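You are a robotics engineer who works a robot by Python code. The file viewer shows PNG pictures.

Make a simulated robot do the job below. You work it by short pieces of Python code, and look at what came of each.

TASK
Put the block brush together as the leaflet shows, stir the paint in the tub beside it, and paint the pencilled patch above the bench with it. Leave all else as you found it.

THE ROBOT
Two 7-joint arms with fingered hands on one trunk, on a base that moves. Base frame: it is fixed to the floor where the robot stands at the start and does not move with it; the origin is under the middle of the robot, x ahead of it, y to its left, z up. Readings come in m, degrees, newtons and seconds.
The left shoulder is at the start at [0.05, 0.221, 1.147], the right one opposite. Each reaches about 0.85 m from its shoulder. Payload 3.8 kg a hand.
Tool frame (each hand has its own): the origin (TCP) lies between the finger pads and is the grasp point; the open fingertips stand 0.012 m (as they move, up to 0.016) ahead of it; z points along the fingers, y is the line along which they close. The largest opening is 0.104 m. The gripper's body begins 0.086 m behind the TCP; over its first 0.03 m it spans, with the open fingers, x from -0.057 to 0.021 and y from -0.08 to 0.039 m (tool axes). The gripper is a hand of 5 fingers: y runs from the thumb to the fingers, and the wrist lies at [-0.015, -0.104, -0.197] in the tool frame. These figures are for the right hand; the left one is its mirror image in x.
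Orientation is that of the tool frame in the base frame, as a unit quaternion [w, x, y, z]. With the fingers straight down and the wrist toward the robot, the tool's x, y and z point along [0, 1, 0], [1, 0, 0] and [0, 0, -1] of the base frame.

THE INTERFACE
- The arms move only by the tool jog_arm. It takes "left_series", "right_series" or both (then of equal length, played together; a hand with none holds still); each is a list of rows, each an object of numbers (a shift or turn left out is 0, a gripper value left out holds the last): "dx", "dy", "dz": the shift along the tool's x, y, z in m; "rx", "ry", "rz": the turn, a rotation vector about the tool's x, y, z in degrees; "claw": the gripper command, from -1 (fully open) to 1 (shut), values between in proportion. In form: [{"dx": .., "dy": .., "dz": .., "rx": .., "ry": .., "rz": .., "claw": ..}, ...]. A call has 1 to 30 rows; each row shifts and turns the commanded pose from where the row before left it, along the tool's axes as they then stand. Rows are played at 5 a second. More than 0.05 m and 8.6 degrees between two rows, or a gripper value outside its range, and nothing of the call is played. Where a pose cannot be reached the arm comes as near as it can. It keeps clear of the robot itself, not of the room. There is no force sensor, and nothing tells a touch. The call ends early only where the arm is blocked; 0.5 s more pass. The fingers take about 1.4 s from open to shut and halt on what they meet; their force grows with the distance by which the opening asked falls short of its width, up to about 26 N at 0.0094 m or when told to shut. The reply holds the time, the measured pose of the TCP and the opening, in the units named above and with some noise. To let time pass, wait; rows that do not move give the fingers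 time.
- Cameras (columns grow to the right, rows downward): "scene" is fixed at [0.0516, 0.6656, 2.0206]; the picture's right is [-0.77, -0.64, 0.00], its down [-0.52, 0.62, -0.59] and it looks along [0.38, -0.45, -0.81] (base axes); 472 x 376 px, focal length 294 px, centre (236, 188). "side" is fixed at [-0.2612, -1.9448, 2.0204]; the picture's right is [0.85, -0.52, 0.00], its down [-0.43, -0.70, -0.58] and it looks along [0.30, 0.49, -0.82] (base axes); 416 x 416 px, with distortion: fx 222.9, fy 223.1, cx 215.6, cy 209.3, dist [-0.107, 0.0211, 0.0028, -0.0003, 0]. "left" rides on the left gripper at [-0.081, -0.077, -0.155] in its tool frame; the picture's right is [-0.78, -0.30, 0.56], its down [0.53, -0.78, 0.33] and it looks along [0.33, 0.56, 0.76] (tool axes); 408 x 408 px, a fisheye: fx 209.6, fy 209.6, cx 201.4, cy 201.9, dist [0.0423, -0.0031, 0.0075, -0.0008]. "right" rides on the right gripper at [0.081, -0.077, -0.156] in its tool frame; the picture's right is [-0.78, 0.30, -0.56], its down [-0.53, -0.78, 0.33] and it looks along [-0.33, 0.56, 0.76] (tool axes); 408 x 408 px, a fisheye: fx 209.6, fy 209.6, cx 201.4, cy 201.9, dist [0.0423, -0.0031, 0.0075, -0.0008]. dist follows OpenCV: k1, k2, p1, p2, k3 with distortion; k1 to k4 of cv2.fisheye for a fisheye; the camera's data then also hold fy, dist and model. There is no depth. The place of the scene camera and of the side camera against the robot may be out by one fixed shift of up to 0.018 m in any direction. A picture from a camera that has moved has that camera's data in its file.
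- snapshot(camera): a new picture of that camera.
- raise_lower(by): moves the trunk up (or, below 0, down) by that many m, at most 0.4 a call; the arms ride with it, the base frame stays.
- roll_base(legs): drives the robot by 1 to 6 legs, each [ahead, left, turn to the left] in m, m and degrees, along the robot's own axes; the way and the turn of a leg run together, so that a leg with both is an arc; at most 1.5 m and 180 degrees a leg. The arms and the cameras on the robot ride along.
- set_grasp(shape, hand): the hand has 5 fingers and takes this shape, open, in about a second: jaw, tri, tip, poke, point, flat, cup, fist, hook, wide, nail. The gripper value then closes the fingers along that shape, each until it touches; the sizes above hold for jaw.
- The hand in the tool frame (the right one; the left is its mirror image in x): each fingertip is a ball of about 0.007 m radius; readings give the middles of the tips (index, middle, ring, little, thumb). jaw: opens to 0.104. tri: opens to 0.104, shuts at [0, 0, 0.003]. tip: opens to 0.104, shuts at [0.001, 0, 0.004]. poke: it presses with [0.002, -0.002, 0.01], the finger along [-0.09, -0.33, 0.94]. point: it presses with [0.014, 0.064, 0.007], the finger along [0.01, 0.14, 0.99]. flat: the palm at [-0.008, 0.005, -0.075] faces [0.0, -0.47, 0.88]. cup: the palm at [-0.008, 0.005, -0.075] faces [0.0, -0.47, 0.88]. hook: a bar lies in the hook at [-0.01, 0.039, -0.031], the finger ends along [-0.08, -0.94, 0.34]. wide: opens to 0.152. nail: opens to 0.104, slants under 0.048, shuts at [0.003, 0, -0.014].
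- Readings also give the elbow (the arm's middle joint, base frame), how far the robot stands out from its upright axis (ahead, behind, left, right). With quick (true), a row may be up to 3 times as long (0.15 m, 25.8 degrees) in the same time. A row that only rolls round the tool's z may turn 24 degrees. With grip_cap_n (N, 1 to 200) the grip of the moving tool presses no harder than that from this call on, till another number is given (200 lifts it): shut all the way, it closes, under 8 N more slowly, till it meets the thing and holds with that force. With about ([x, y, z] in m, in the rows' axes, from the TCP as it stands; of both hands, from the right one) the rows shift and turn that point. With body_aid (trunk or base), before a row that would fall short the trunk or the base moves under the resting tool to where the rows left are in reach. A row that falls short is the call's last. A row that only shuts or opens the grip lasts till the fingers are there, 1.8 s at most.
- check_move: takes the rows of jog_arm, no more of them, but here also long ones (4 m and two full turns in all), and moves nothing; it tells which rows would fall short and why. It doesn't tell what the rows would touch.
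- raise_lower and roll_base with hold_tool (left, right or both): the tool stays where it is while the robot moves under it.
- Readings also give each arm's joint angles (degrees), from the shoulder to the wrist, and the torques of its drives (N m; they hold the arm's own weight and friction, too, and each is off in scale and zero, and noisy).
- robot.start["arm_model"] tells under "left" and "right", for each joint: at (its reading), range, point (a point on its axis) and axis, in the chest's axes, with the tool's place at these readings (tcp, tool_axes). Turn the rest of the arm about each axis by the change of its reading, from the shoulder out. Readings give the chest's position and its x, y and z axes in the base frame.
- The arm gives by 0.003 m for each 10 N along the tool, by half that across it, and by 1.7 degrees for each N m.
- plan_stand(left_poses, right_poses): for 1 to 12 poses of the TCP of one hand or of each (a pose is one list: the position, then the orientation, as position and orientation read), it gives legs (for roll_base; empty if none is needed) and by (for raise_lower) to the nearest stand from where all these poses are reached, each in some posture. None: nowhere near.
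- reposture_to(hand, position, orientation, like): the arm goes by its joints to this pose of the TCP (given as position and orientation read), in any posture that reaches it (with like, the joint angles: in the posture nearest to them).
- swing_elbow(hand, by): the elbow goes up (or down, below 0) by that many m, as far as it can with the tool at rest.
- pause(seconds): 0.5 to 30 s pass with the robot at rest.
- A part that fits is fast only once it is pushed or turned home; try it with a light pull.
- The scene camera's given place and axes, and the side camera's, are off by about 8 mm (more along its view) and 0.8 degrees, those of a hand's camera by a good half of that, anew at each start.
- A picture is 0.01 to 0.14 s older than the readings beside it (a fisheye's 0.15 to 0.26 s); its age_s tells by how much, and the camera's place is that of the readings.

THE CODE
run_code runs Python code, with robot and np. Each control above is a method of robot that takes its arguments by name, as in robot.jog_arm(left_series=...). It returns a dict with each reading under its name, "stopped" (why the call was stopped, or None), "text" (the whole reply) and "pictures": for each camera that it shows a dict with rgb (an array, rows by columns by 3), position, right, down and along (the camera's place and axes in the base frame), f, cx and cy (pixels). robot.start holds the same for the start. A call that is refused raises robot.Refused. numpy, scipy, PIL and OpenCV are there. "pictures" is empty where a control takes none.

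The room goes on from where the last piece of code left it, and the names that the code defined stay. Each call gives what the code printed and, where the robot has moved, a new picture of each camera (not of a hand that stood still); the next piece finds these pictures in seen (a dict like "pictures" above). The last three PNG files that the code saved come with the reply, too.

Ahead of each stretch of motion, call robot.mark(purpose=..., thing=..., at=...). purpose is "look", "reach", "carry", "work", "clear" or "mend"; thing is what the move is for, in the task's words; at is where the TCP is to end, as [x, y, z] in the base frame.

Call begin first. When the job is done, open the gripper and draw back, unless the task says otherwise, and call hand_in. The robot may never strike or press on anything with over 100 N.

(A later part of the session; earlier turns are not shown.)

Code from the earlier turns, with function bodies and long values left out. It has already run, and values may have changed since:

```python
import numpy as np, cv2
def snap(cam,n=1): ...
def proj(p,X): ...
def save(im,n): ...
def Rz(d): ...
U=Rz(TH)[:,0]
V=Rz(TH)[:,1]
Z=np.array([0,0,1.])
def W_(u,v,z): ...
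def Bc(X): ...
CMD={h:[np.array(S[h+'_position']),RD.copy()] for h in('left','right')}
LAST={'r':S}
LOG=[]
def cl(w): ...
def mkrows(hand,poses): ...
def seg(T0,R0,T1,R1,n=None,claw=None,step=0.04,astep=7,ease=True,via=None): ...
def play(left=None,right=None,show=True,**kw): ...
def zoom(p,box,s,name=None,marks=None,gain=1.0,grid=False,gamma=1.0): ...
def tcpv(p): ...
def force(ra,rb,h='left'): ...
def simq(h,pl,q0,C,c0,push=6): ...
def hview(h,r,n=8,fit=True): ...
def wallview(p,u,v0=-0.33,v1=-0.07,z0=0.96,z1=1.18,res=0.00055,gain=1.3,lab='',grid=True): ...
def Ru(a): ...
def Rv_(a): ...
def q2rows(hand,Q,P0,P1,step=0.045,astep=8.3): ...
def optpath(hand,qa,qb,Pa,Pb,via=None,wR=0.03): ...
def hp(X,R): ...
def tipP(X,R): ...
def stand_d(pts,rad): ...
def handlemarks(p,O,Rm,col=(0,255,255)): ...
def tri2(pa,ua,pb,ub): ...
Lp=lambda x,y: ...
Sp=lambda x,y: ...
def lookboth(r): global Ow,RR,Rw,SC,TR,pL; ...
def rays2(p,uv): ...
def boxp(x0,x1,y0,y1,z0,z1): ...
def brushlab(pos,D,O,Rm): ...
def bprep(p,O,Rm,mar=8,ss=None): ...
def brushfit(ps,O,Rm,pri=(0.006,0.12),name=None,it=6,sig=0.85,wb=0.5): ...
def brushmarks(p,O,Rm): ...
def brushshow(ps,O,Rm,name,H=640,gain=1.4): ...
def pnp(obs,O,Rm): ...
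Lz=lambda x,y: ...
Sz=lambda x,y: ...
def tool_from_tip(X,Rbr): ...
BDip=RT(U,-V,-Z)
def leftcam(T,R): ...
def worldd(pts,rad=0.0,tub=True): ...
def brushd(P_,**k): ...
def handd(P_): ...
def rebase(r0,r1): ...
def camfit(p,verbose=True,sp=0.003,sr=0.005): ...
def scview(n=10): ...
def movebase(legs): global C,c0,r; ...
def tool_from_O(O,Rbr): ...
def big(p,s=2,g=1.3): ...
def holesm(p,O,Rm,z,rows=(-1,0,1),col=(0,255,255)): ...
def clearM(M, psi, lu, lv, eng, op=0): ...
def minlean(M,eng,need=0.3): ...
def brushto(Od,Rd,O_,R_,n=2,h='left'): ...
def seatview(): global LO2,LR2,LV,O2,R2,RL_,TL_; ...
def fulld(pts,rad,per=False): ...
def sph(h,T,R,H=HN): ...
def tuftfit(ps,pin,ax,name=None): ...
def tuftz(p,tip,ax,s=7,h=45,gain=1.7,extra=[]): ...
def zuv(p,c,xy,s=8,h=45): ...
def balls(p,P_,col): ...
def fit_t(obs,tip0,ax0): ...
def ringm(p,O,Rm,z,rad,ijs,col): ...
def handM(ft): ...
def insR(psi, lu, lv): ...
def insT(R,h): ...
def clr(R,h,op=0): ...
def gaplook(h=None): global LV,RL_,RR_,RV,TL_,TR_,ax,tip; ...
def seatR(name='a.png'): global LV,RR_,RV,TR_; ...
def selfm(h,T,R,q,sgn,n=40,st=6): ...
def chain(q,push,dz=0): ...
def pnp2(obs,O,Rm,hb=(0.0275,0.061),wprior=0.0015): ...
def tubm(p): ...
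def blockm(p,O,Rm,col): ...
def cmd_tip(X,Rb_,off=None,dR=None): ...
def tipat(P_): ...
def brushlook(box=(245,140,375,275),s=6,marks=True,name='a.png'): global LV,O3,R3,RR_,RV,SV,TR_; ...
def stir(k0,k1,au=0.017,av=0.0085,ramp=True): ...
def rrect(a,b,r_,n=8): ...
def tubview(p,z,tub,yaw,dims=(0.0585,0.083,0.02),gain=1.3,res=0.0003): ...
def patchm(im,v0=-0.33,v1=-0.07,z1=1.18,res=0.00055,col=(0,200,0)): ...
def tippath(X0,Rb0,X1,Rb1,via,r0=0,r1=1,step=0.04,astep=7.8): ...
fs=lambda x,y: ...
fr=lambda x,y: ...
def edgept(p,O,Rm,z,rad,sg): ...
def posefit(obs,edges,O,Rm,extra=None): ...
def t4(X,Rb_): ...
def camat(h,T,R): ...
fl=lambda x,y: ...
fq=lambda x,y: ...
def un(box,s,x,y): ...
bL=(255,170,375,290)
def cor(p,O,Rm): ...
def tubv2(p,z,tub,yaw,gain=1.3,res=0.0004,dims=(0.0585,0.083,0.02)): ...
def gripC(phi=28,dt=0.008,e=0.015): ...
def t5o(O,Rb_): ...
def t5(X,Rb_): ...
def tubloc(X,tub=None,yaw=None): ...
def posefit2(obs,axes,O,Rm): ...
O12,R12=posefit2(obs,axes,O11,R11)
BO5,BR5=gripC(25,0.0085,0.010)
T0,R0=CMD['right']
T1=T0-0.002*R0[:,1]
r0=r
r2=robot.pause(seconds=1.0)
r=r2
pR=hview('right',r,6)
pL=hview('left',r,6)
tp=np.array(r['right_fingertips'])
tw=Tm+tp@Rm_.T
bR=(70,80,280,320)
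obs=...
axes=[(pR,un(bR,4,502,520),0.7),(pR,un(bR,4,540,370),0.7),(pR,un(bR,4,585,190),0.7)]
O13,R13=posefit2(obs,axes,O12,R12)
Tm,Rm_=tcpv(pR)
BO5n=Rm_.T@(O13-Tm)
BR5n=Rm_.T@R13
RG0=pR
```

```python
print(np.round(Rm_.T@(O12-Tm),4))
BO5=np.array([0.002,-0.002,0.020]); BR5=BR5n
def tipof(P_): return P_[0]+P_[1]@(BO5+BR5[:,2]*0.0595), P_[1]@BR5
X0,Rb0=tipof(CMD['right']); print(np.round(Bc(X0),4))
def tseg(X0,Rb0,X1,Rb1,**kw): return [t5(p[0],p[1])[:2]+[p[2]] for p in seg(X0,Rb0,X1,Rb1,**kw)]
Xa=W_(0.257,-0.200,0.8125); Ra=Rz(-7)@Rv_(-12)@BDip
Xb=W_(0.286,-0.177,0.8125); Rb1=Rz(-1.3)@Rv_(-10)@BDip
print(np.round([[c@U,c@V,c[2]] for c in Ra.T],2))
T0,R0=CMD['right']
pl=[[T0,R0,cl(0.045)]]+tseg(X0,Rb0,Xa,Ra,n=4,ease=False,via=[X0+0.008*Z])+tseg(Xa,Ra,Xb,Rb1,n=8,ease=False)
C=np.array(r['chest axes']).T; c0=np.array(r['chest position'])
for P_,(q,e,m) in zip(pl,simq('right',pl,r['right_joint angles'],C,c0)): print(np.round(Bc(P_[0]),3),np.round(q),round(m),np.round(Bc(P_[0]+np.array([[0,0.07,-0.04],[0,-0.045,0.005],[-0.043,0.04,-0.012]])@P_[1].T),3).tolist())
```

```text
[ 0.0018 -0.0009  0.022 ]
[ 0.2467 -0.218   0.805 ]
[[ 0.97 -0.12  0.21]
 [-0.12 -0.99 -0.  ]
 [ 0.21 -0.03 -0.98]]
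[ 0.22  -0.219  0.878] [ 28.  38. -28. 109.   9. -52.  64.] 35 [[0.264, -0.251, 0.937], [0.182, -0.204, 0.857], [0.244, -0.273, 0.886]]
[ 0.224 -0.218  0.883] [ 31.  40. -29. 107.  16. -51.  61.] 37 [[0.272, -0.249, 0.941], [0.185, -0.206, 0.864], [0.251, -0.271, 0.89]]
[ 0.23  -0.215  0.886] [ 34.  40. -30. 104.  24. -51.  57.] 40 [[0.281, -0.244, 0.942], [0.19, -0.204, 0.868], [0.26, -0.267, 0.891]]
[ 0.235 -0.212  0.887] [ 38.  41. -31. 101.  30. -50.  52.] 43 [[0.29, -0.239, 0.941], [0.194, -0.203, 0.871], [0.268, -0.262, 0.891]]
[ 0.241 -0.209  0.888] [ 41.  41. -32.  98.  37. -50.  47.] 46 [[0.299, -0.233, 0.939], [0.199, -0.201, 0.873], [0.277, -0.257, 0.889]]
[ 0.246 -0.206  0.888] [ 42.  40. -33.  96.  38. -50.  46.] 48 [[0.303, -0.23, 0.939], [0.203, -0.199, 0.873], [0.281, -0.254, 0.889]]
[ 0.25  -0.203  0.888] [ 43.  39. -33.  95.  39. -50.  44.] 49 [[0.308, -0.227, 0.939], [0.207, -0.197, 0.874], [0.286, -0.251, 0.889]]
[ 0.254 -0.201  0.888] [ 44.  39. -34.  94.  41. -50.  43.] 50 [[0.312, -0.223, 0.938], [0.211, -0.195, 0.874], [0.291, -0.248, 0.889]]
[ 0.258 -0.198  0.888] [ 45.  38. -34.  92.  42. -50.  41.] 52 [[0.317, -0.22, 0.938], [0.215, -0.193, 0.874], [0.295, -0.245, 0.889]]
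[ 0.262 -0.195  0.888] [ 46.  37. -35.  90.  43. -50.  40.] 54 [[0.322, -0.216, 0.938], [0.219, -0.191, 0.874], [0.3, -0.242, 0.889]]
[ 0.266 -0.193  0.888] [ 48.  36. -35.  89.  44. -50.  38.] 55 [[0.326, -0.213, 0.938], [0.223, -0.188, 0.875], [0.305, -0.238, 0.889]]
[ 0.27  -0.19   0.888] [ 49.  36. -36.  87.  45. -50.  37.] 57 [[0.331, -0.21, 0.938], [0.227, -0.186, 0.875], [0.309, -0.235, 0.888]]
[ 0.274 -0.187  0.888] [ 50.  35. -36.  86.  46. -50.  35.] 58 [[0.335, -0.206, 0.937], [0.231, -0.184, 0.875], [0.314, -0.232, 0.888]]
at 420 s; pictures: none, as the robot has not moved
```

```python
robot.mark(purpose='mend',thing='tub',at=[float(x) for x in pl[-1][0]])
r0=r
r=play(right=pl+[[pl[-1][0],pl[-1][1],None]])
print(r['right_gripper_width'],r['right_fingertips'])
pR=hview('right',r,5); pL=hview('left',r,5); pS=scview(5)
save(np.hstack([tubv2(p,0.857,(0.270,-0.188),-1.3,g) for p,g in((pL,1.2),(pR,1.2),(pS,1.0))]),'b.png')
def inhand(p): 
    T_,R_=tcpv(p); return T_+R_@BO5,R_@BR5
save(np.hstack([zoom(RG0,bR,3.5,None,marks=brushmarks(RG0,*inhand(RG0)),gain=1.4),zoom(pR,bR,3.5,None,marks=brushmarks(pR,*inhand(pR)),gain=1.4)]),'a.png')
```

```text
t 422.8 stopped None chest [0.2633, 0.2805, 1.153] base [0.2521, 0.2809, 9.0]
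right B [ 0.276  -0.1873  0.8878] err mm [ 2.  -0.1 -0.5] deg [ 0.42 -0.   -0.16] w 0.0511 q [49.4, 34.3, -35.4, 85.1, 46.4, -49.5, 34.8]
0.0511 [[0.0063, 0.0312, 0.0042], [-0.0111, 0.0315, 0.0037], [-0.0268, 0.0322, -0.0002], [-0.0431, 0.0304, -0.0118], [0.0008, -0.0392, 0.0026]]
right few feats 2
left feats 22 med 0.12 shift [-1.5  2.1 -1.4] [-0.03  0.01 -0.13]
at 423 s; pictures: scene, right, side, b.png, a.png
```

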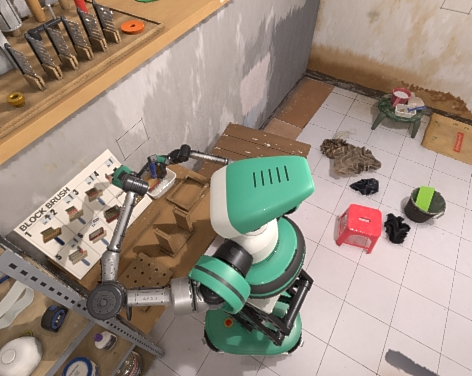

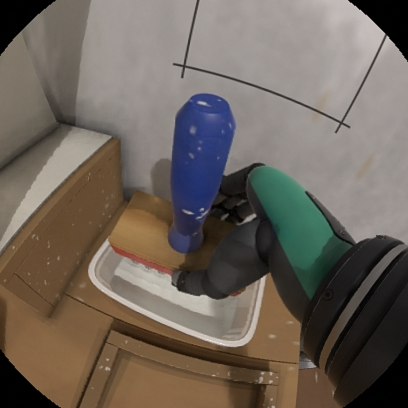

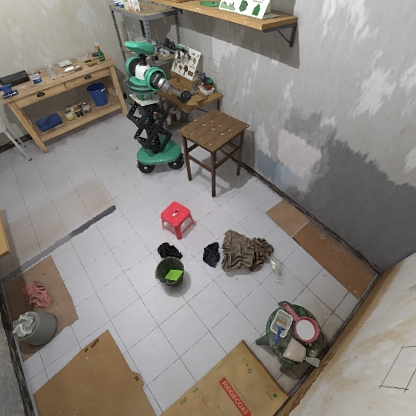

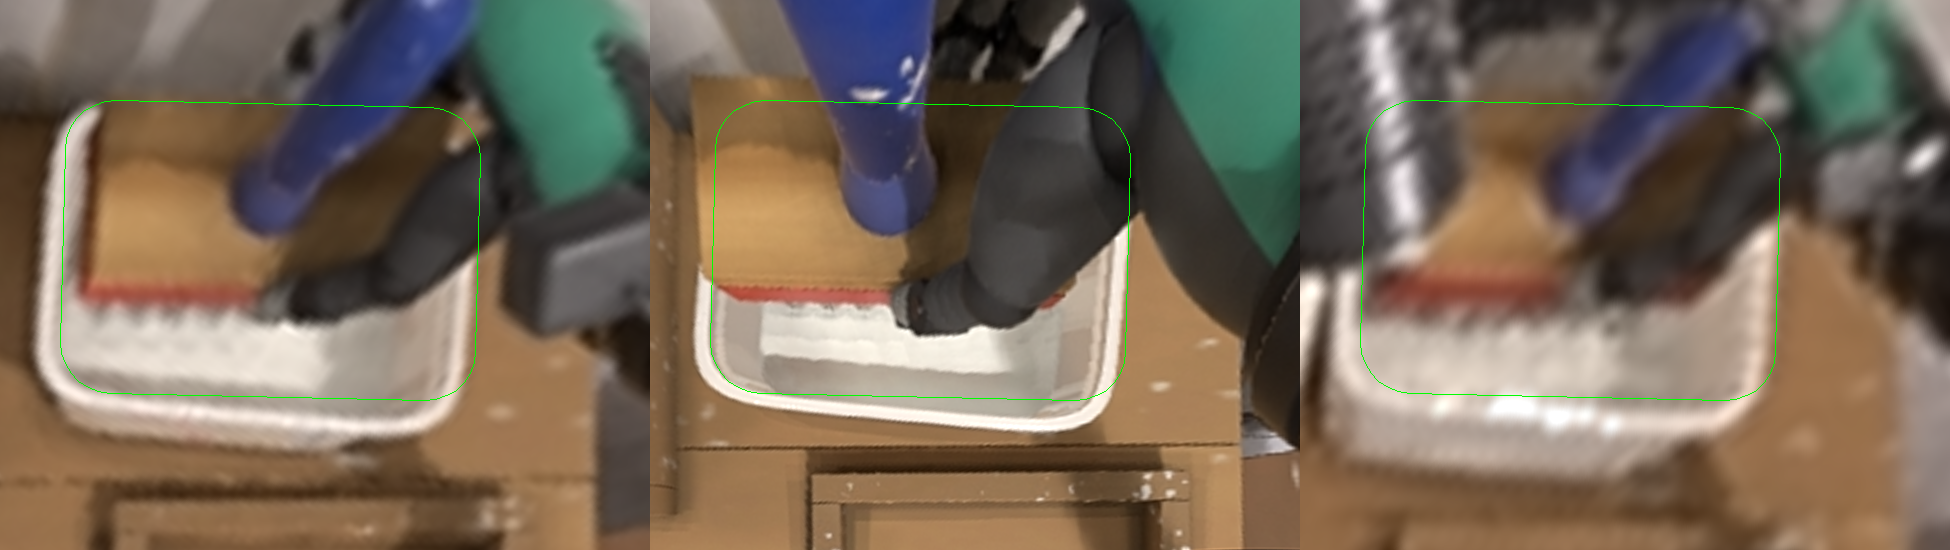

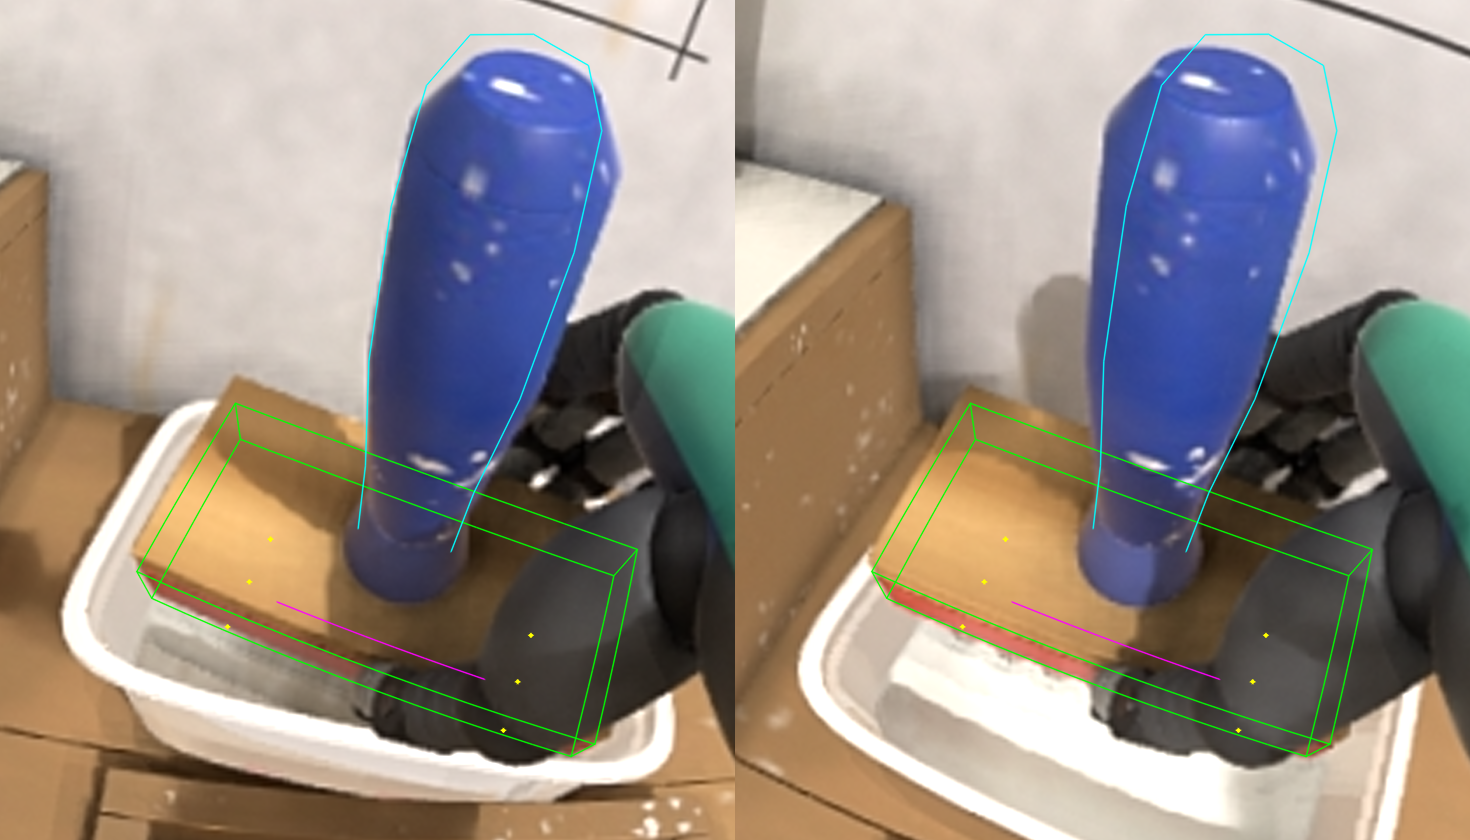

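```python
TUB4=(0.261,-0.185); YT4=-5
def bluem(p):
    f=p['fl']; return ((f[...,2]-f[...,0]>25)&(f[...,2]-f[...,1]>15))
def slip(p):
    m=bluem(p)[60:270,140:270]; y,x=np.nonzero(m); y=y+60; x=x+140; top=y.min(); bot=y.max()
    return np.round([x[y<top+30].mean(),y[y<top+30].mean(),x[y>bot-18].mean(),y[y>bot-18].mean()],1)
print(slip(RG0),slip(pR))
X0,Rb0=tipof(CMD['right'])
Xa=W_(0.277,-0.183,0.885); Ra=Rv_(-18)@BDip
pl=tseg(X0,Rb0,Xa,Ra,n=6,via=[W_(0.272,-0.184,0.82)])
robot.mark(purpose='carry',thing='block brush',at=[float(x) for x in pl[-1][0]])
r=play(right=pl+[[pl[-1][0],pl[-1][1],None]]*4)
print(r['right_gripper_width'],r['right_fingertips'])
pR=hview('right',r,5); pL=hview('left',r,5); print(slip(pR))
zoom(pR,(60,80,300,340),3.5,'a.png',marks=brushmarks(pR,*inhand(pR)),gain=1.3)
zoom(pL,(255,130,385,290),6,'d2.png',marks=brushmarks(pL,*inhand(pR)),gain=1.2)
```

```text
[217.1 111.  194.2 221.8] [205.6 109.9 181.5 241.9]
t 424.9 stopped None chest [0.2633, 0.2805, 1.1531] base [0.2521, 0.2808, 9.0]
right B [ 0.2567 -0.1926  0.9573] err mm [ 1.8  0.9 -1.1] deg [ 0.1  -0.1   0.02] w 0.0515 q [47.7, 40.5, -32.0, 97.6, 45.3, -49.6, 37.9]
0.0515 [[0.0063, 0.0312, 0.0042], [-0.0109, 0.031, 0.0035], [-0.0272, 0.0312, -0.0001], [-0.0424, 0.0311, -0.0127], [0.0021, -0.0378, 0.0031]]
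right feats 6 med 0.12 shift [ 0.   1.4 -0.5] [-0.   -0.04  0.18]
left feats 24 med 0.11 shift [-1.5  1.7 -1.9] [ 0.03 -0.04 -0.1 ]
[205.4 109.7 185.2 234.2]
at 425 s; pictures: scene, right, side, a.png, d2.png
```

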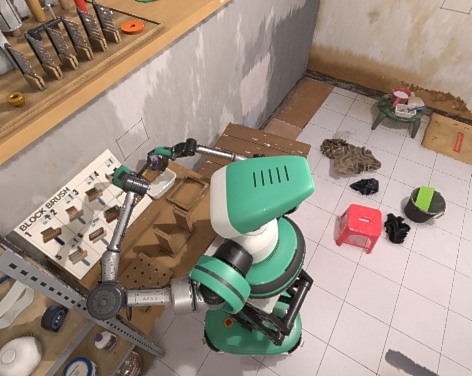

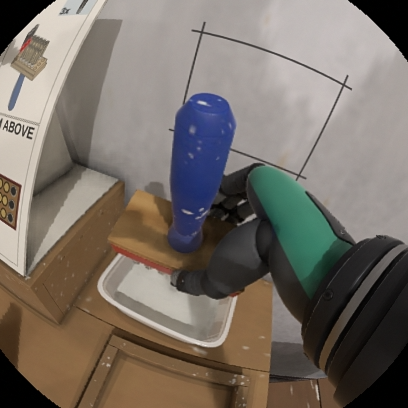

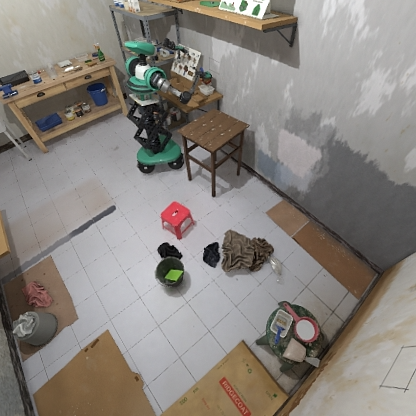

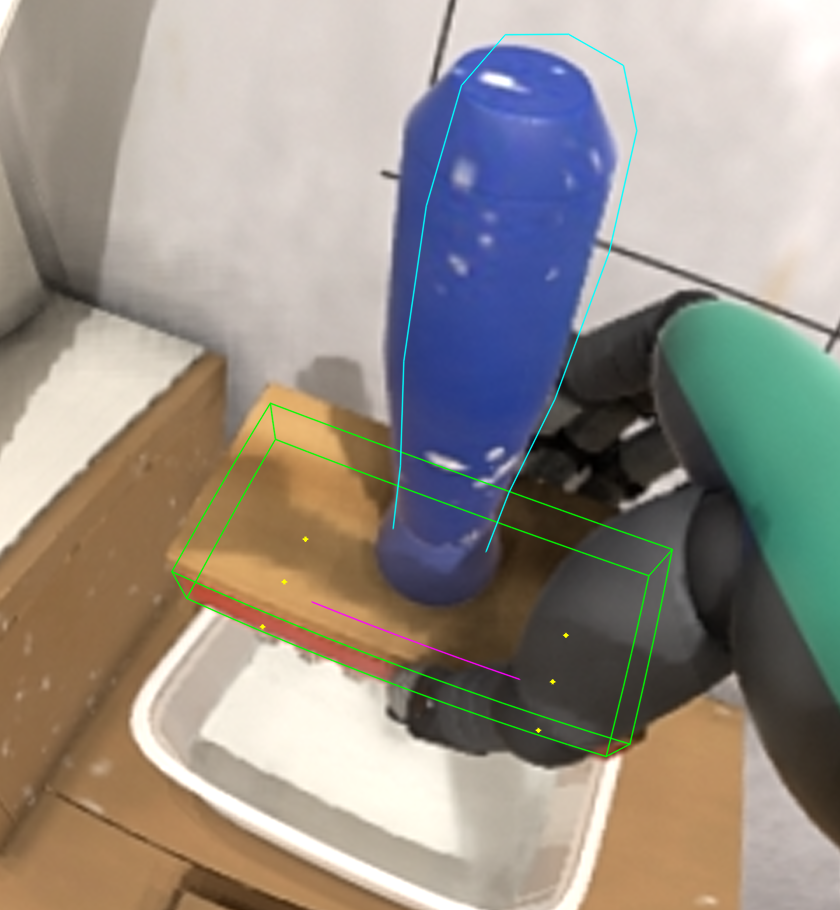

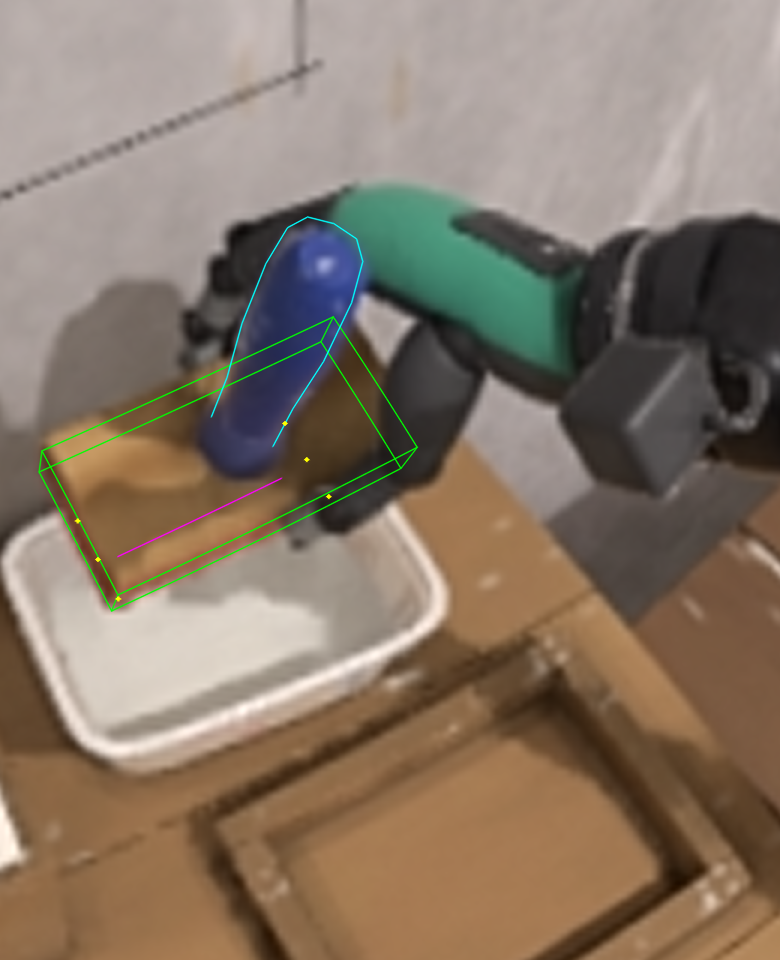

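```python
b1=(60,80,300,340); b2=(255,130,385,290)
obs=[(pR,('c',1,-1),un(b1,3.5,271,381),1),(pR,('c',-1,-1),un(b1,3.5,166,555),1),(pR,(0,0,-0.024),un(b1,3.5,438,551),0.6),(pR,(0,0,-0.144),un(b1,3.5,521,86),0.25),
     (pL,('c',1,-1),un(b2,6,46,441),1),(pL,('c',-1,-1),un(b2,6,122,586),1),(pL,(0,0,-0.024),un(b2,6,237,440),0.7),(pL,(0,0,-0.144),un(b2,6,324,263),1)]
axes=[(pR,un(b1,3.5,458,460),0.7),(pR,un(b1,3.5,484,320),0.7),(pR,un(b1,3.5,509,165),0.7)]
O14,R14=posefit2(obs,axes,*inhand(pR))
Tm,Rm_=tcpv(pR); BO5=Rm_.T@(O14-Tm); BR5=Rm_.T@R14
print('in tool',np.round(BO5,4),np.round(BR5.T,3)); tp=np.array(r['right_fingertips']); print(np.round((tp-BO5)@BR5,4).tolist())
X0,Rb0=tipof(CMD['right'])
RP=Rv_(-72)@BDip
Xa=W_(0.348,-0.188,1.040)
pl=tseg(X0,Rb0,Xa,RP,n=10,via=[W_(0.285,-0.185,0.98)])
C=np.array(r['chest axes']).T; c0=np.array(r['chest position'])
for P_,(q,e,m) in zip(pl,simq('right',pl,r['right_joint angles'],C,c0)): print(np.round(Bc(P_[0]),3),np.round(q),round(m),worldd(*sph('right',P_[0],P_[1]),tub=False))
print([round(np.linalg.norm([x['rx'],x['ry'],x['rz']]),1) for x in mkrows('right',pl)])
```

```text
res [-0.3  0.1 -0.7 -0.2  0.6 -0.5 -0.2  2.1  0.8 -0.7  0.7 -0.5  1.2 -0.7 -0.5 -0.9  0.3  0.5 -0.1]
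in tool [ 0.0011 -0.0037  0.017 ] [[-0.02   1.     0.008]
 [-0.884 -0.014 -0.468]
 [-0.468 -0.016  0.884]]
[[0.0347, 0.0009, -0.0143], [0.0348, 0.0164, -0.0069], [0.0353, 0.0325, -0.0024], [0.0354, 0.0518, -0.0064], [-0.0342, 0.006, -0.0122]]
[ 0.252 -0.193  0.969] [ 46.  42. -31. 101.  43. -47.  39.] 43 (0.131, 'leaf')
[ 0.249 -0.193  0.982] [ 43.  43. -29. 104.  40. -43.  40.] 40 (0.131, 'leaf')
[ 0.246 -0.193  0.997] [ 41.  44. -28. 106.  36. -39.  41.] 38 (0.131, 'leaf')
[ 0.246 -0.193  1.011] [ 38.  44. -26. 108.  32. -34.  41.] 36 (0.132, 'leaf')
[ 0.247 -0.194  1.025] [ 35.  43. -24. 109.  28. -28.  41.] 35 (0.132, 'leaf')
[ 0.251 -0.194  1.037] [ 34.  41. -23. 108.  24. -22.  40.] 36 (0.133, 'leaf')
[ 0.257 -0.195  1.048] [ 33.  39. -21. 106.  20. -15.  39.] 38 (0.134, 'leaf')
[ 0.264 -0.196  1.056] [ 32.  37. -21. 103.  18.  -8.  37.] 41 (0.134, 'leaf')
[ 0.272 -0.196  1.062] [ 33.  35. -21. 100.  16.  -2.  35.] 44 (0.135, 'leaf')
[ 0.279 -0.197  1.066] [ 34.  33. -21.  97.  15.   3.  34.] 47 (0.136, 'leaf')
[np.float64(3.8), np.float64(4.8), np.float64(5.6), np.float64(6.1), np.float64(6.4), np.float64(6.4), np.float64(6.1), np.float64(5.6), np.float64(4.8), np.float64(3.8)]
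at 425 s; pictures: none, as the robot has not moved
```

```python
robot.mark(purpose='carry',thing='block brush',at=[float(x) for x in pl[-1][0]])
LW0=pL; RW0=pR
r=play(right=pl+[[pl[-1][0],pl[-1][1],None]])
print(r['right_gripper_width'],r['right_fingertips'])
pR=hview('right',r,5); pL=hview('left',r,8); print(slip(pR))
zoom(pR,(60,80,300,340),3.5,'a.png',marks=brushmarks(pR,*inhand(pR)),gain=1.3)
b2=(215,70,365,220)
zoom(pL,b2,6,'d2.png',marks=brushmarks(pL,*inhand(pR)),gain=1.2)
```

```text
t 427.6 stopped None chest [0.2632, 0.2804, 1.1531] base [0.2521, 0.2808, 9.0]
right B [ 0.2821 -0.1966  1.0656] err mm [ 3.5  0.3 -0.7] deg [ 0.27  0.08 -0.04] w 0.0515 q [34.2, 33.1, -21.2, 96.4, 16.1, 3.3, 33.0]
0.0515 [[0.0063, 0.0312, 0.0042], [-0.0109, 0.031, 0.0035], [-0.0274, 0.0312, -0.0001], [-0.0427, 0.0323, -0.0119], [-0.0006, -0.0377, 0.0029]]
right feats 9 med 0.05 shift [-0.1  1.5 -0.8] [-0.21 -0.08  0.11]
left feats 21 med 0.14 shift [-1.4  2.3 -1.7] [-0.04 -0.02 -0.14]
[208.7 110.9 213.7 181.2]
at 428 s; pictures: scene, right, side, a.png, d2.png
```

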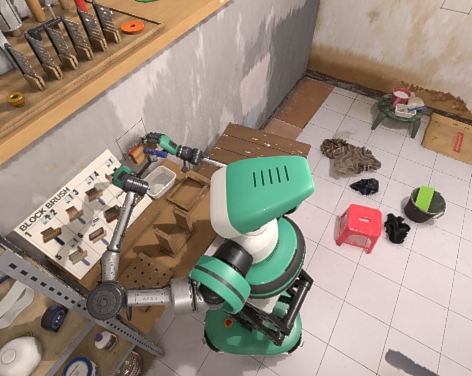

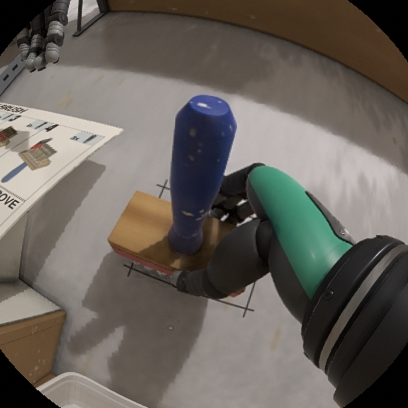

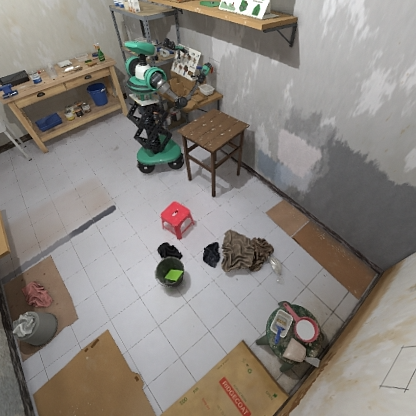

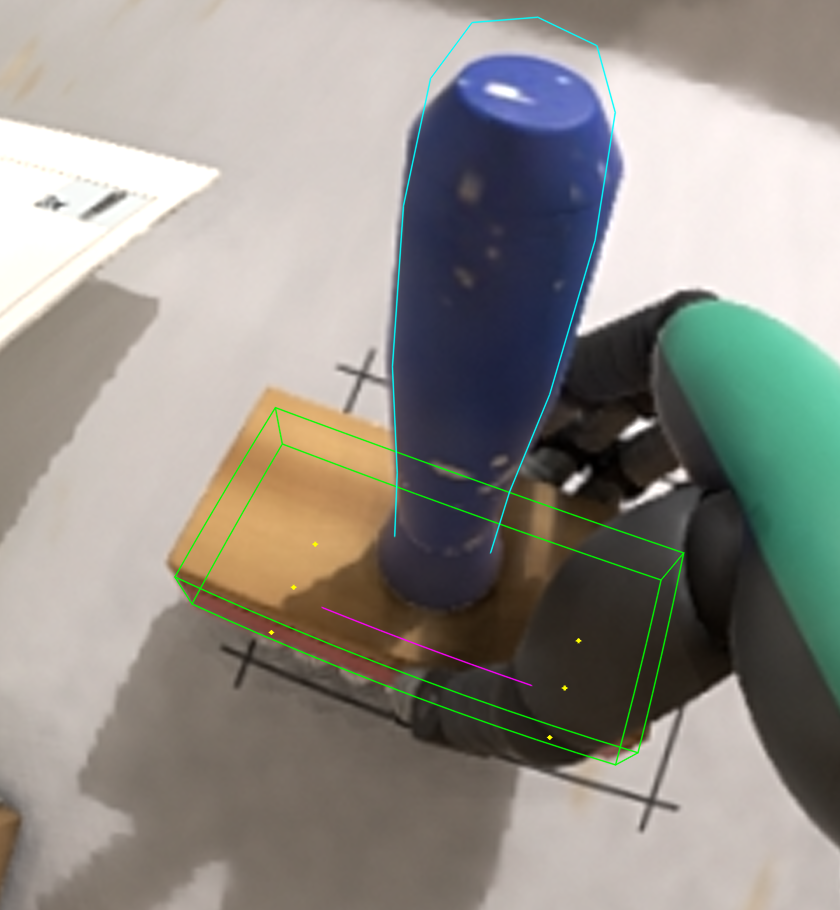

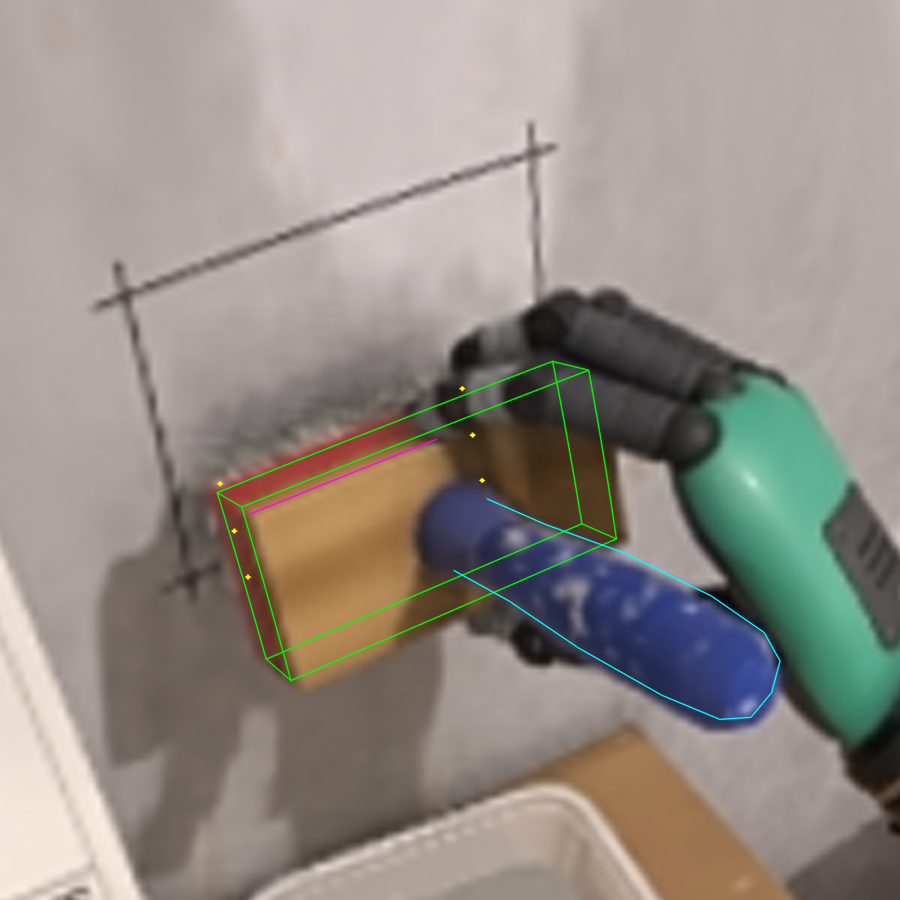

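```python
obs=[(pR,('c',1,-1),un(b1,3.5,268,386),1),(pR,('c',-1,-1),un(b1,3.5,166,563),1),(pR,(0,0,-0.024),un(b1,3.5,441,556),0.6),
     (pL,('c',1,-1),un(b2,6,252,513),1),(pL,('c',-1,-1),un(b2,6,302,690),1),(pL,('c',-1,1),un(b2,6,628,541),0.7),(pL,(0,0,-0.024),un(b2,6,458,527),0.5)]
axes=[(pR,un(b1,3.5,461,460),0.7),(pR,un(b1,3.5,488,320),0.7),(pR,un(b1,3.5,516,165),0.7),(pL,un(b2,6,620,607),0.7),(pL,un(b2,6,725,668),0.7)]
O15,R15=posefit2(obs,axes,*inhand(pR))
Tm,Rm_=tcpv(pR); print(np.round(Bc(Tm),4),np.round(Bc(np.array(r['right_position'])),4))
print('in tool',np.round(Rm_.T@(O15-Tm),4),np.round((Rm_.T@R15).T,3))
print(np.round([[c@U,c@V,c[2]] for c in R15.T],3))
TP=np.array([[0,-0.036,0.0595],[0,0.036,0.0595],[-0.018,-0.0495,0.051],[-0.018,0.0495,0.051],[0.018,-0.0495,0.051],[0.018,0.0495,0.051]])
print(np.round(Bc(O15+TP@R15.T),4))
Oi,Ri=inhand(pR); print(np.round(Bc(Oi+TP@Ri.T),4))
save(np.hstack([patchm(wallview(p,0.364,grid=False)) for p in(pL,pR,scview(6))]),'b.png')
```

```text
res [ 0.3  0.5  0.3 -0.4 -0.2 -0.5  0.4  0.7  0.1 -0.1 -0.  -0.1 -0.   0.1  0.6  0.4 -0.4 -0.4  0. ]
[ 0.2815 -0.1951  1.0645] [ 0.2821 -0.1966  1.0656]
in tool [-0.0005 -0.0029  0.0213] [[-0.003  1.    -0.003]
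 [-0.89  -0.004 -0.455]
 [-0.455  0.002  0.89 ]]
[[ 0.293  0.007  0.956]
 [ 0.016 -1.     0.002]
 [ 0.956  0.014 -0.293]]
[[ 0.3551 -0.1487  1.0386]
 [ 0.3563 -0.2207  1.0387]
 [ 0.3415 -0.1355  1.0238]
 [ 0.3431 -0.2345  1.024 ]
 [ 0.3521 -0.1352  1.0582]
 [ 0.3536 -0.2342  1.0585]]
[[ 0.3508 -0.1503  1.0383]
 [ 0.3507 -0.2223  1.0381]
 [ 0.3372 -0.1367  1.0239]
 [ 0.3371 -0.2357  1.0236]
 [ 0.3483 -0.1368  1.0581]
 [ 0.3482 -0.2358  1.0578]]
at 429 s; pictures: b.png
```

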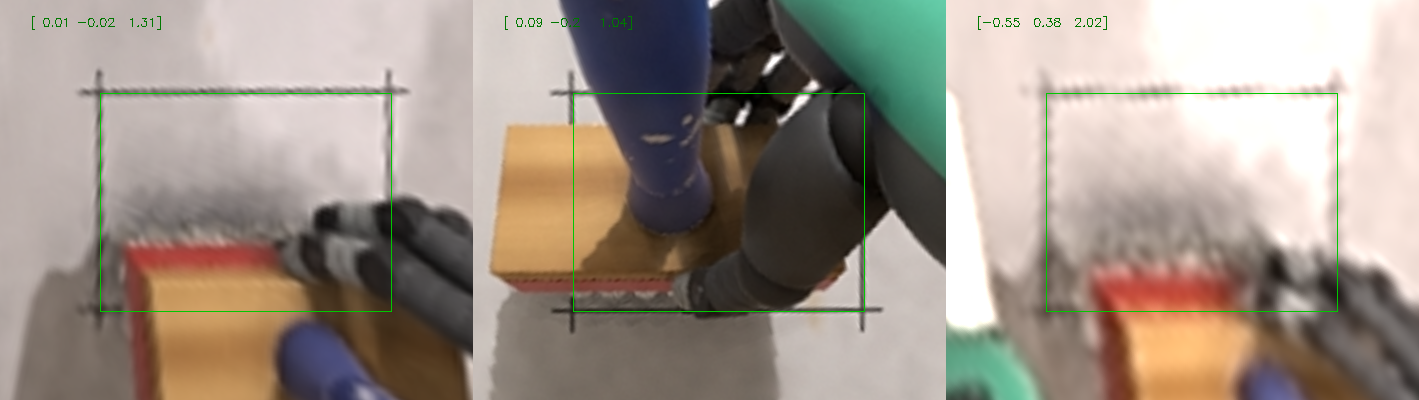

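```python
BO5=np.array([0,-0.003,0.0205]); BR5=Rm_.T@R15
X0,Rb0=tipof(CMD['right']); print(np.round(Bc(X0),4))
def blocktrack(p,ref):
    # image shift of handle and block against a reference picture
    out=[]
    for box in((185,90,240,150),(105,225,150,262)):
        x0,y0,x1,y1=box; f=lambda q:cv2.GaussianBlur((q['fl'][...,2]-q['fl'][...,0])/(q['fl'].sum(2)+30),(0,0),1.0).astype(np.float32)
        a=f(ref)[y0:y1,x0:x1]; w=np.float32([[1,0,x0],[0,1,y0]])
        try: _,w=cv2.findTransformECC(a,f(p),w,cv2.MOTION_TRANSLATION,(3,50,1e-5)); out+=[w[0,2]-x0,w[1,2]-y0]
        except Exception as e: out+=[np.nan,np.nan]
    return np.round(out,2)
RW1=pR; LW1=pL; rW1=r
robot.mark(purpose='work',thing='pencilled patch',at=[float(x) for x in CMD['right'][0]+0.010*U])
T0,R0=CMD['right']
r=play(right=[[T0+0.003*U,R0,None],[T0+0.0055*U,R0,None]])
pR=hview('right',r,4); pL=hview('left',r,6)
print(force(rW1,r,'right'),blocktrack(pR,RW1),np.round(Bc(tcpv(pR)[0]),4))
rW2=r
save(np.hstack([zoom(pL,(230,110,320,200),8,None,gain=1.3),zoom(pR,(110,240,200,330),8,None,gain=1.6)]),'a.png')
```

```text
[ 0.352  -0.1864  1.0406]
t 429.8 stopped None chest [0.2633, 0.2805, 1.1531] base [0.2521, 0.2808, 9.0]
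right B [ 0.2862 -0.1977  1.0655] err mm [ 2.  -0.9 -0.8] deg [0.32 0.16 0.02] w 0.0515 q [35.3, 32.9, -21.8, 95.0, 16.2, 3.7, 33.1]
right feats 8 med 0.09 shift [-2.1  2.2 -0.7] [-0.19  0.05 -0.01]
left feats 21 med 0.14 shift [-1.5  2.2 -1.6] [-0.04 -0.02 -0.13]
[-4.6 -1.5 -0.2] [-1.15 -1.13 -0.27 -0.69] [ 0.2842 -0.195   1.0641]
at 430 s; pictures: scene, right, side, a.png
```

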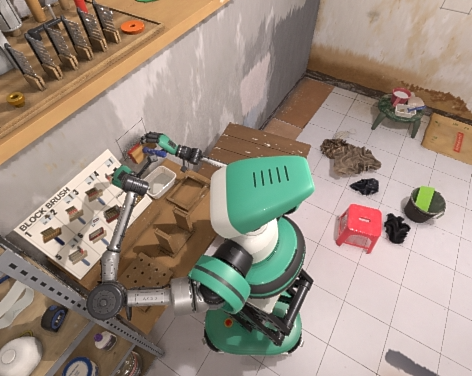

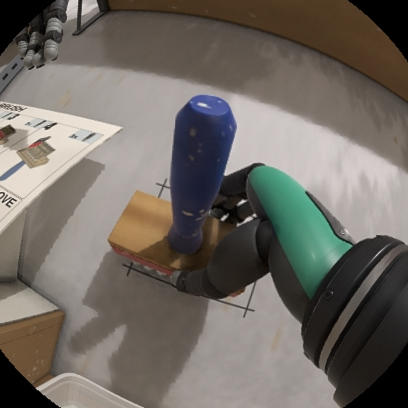

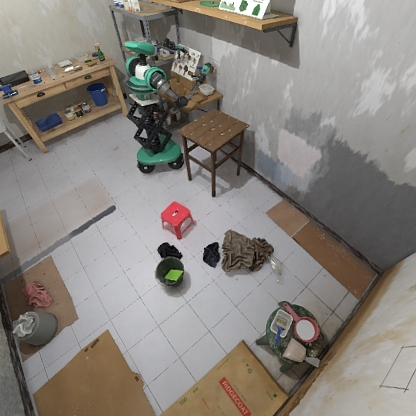

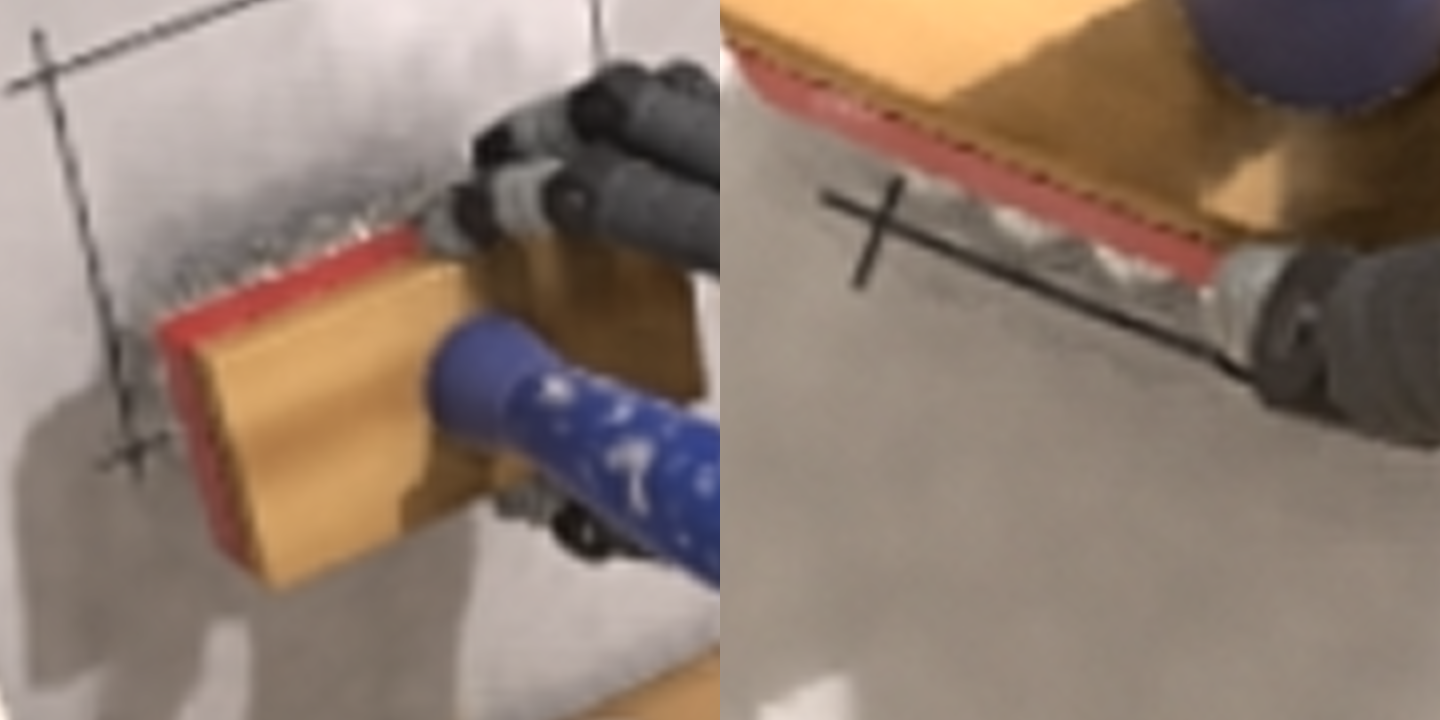

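```python
RW2=pR
T0,R0=CMD['right']
r=play(right=[[T0+0.002*U,R0,None],[T0+0.002*U,R0,None]])
pR=hview('right',r,4); pL=hview('left',r,6)
print(force(rW1,r,'right'),force(rW2,r,'right'),blocktrack(pR,RW1),blocktrack(pR,RW2),np.round(Bc(tcpv(pR)[0]),4),r['right_fingertips'])
rW3=r; RW3=pR
save(np.hstack([zoom(pL,(230,110,320,200),8,None,gain=1.3),zoom(pR,(110,240,200,330),8,None,gain=1.6)]),'a.png')
```

```text
t 430.5 stopped None chest [0.2633, 0.2805, 1.1531] base [0.2521, 0.2808, 9.0]
right B [ 0.2874 -0.1969  1.066 ] err mm [ 1.2 -0.1 -0.3] deg [0.37 0.24 0.09] w 0.0515 q [35.7, 32.8, -22.1, 94.6, 16.2, 3.8, 33.1]
right feats 8 med 0.06 shift [ 0.1  2.3 -1.3] [-0.14  0.02  0.1 ]
left feats 21 med 0.11 shift [-1.5  2.2 -1.5] [-0.03 -0.02 -0.14]
[-1.7  0.3  0.4] [2.9 1.8 0.6] [-1.3  -1.15 -0.23 -0.64] [-0.17  0.01  0.05 -0.02] [ 0.288  -0.1947  1.065 ] [[0.0063, 0.0312, 0.0042], [-0.0109, 0.031, 0.0035], [-0.0264, 0.0307, 0.0007], [-0.0427, 0.0323, -0.0119], [0.0006, -0.0388, 0.0029]]
at 431 s; pictures: scene, side, a.png
```

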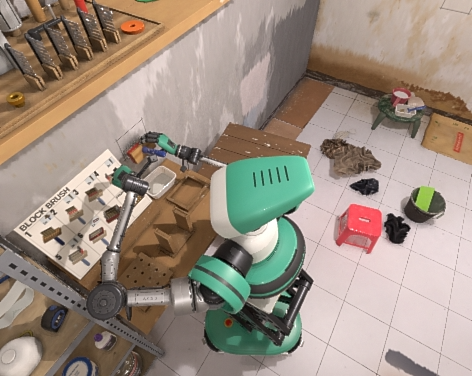

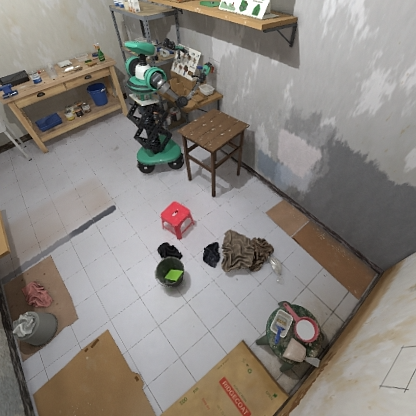

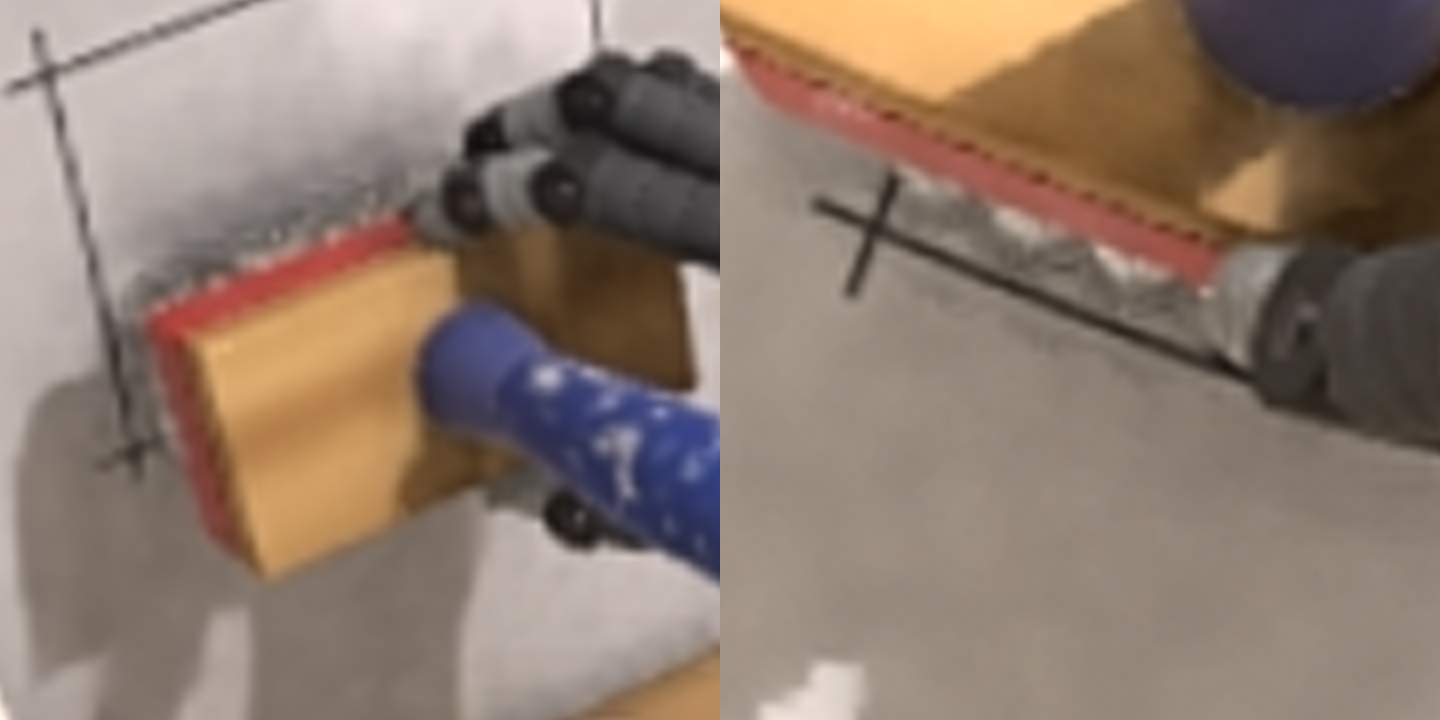

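```python
def fwd(d):
    global r,pR,pL
    T0,R0=CMD['right']
    r=play(right=[[T0+d*U,R0,None],[T0+d*U,R0,None]])
    pR=hview('right',r,4); pL=hview('left',r,6)
    print('cmd tip',np.round(Bc(tipof(CMD['right'])[0]),4),force(rW1,r,'right'),force(rW3,r,'right'),blocktrack(pR,RW3),np.round(Bc(tcpv(pR)[0]),4),r['right_fingertips'])
    save(np.hstack([zoom(pL,(230,110,320,200),8,None,gain=1.3),zoom(pR,(110,240,200,330),8,None,gain=1.6)]),'a.png')
fwd(0.003)
```

```text
t 431.1 stopped None chest [0.262, 0.2795, 1.1523] base [0.2521, 0.2808, 9.0]
right B [ 0.29   -0.1982  1.0659] err mm [ 0.8 -1.4 -0.4] deg [0.37 0.24 0.09] w 0.0507 q [36.2, 33.0, -22.4, 94.0, 16.3, 4.0, 33.3]
right feats 8 med 0.12 shift [-0.3  2.7 -1.4] [-0.17  0.06 -0.04]
left feats 22 med 0.14 shift [-0.7  2.4 -1.7] [-0.05  0.01 -0.13]
cmd tip [ 0.3625 -0.1864  1.0406] [-9.7 -2.5 -1.1] [-8.  -2.8 -1.5] [ 0.24 -2.44 -0.19 -0.69] [ 0.2894 -0.1955  1.0645] [[0.0063, 0.0312, 0.0042], [-0.0109, 0.031, 0.0035], [-0.0264, 0.0307, 0.0007], [-0.0427, 0.0323, -0.0119], [0.0023, -0.038, 0.0025]]
at 431 s; pictures: scene, side, a.png
```

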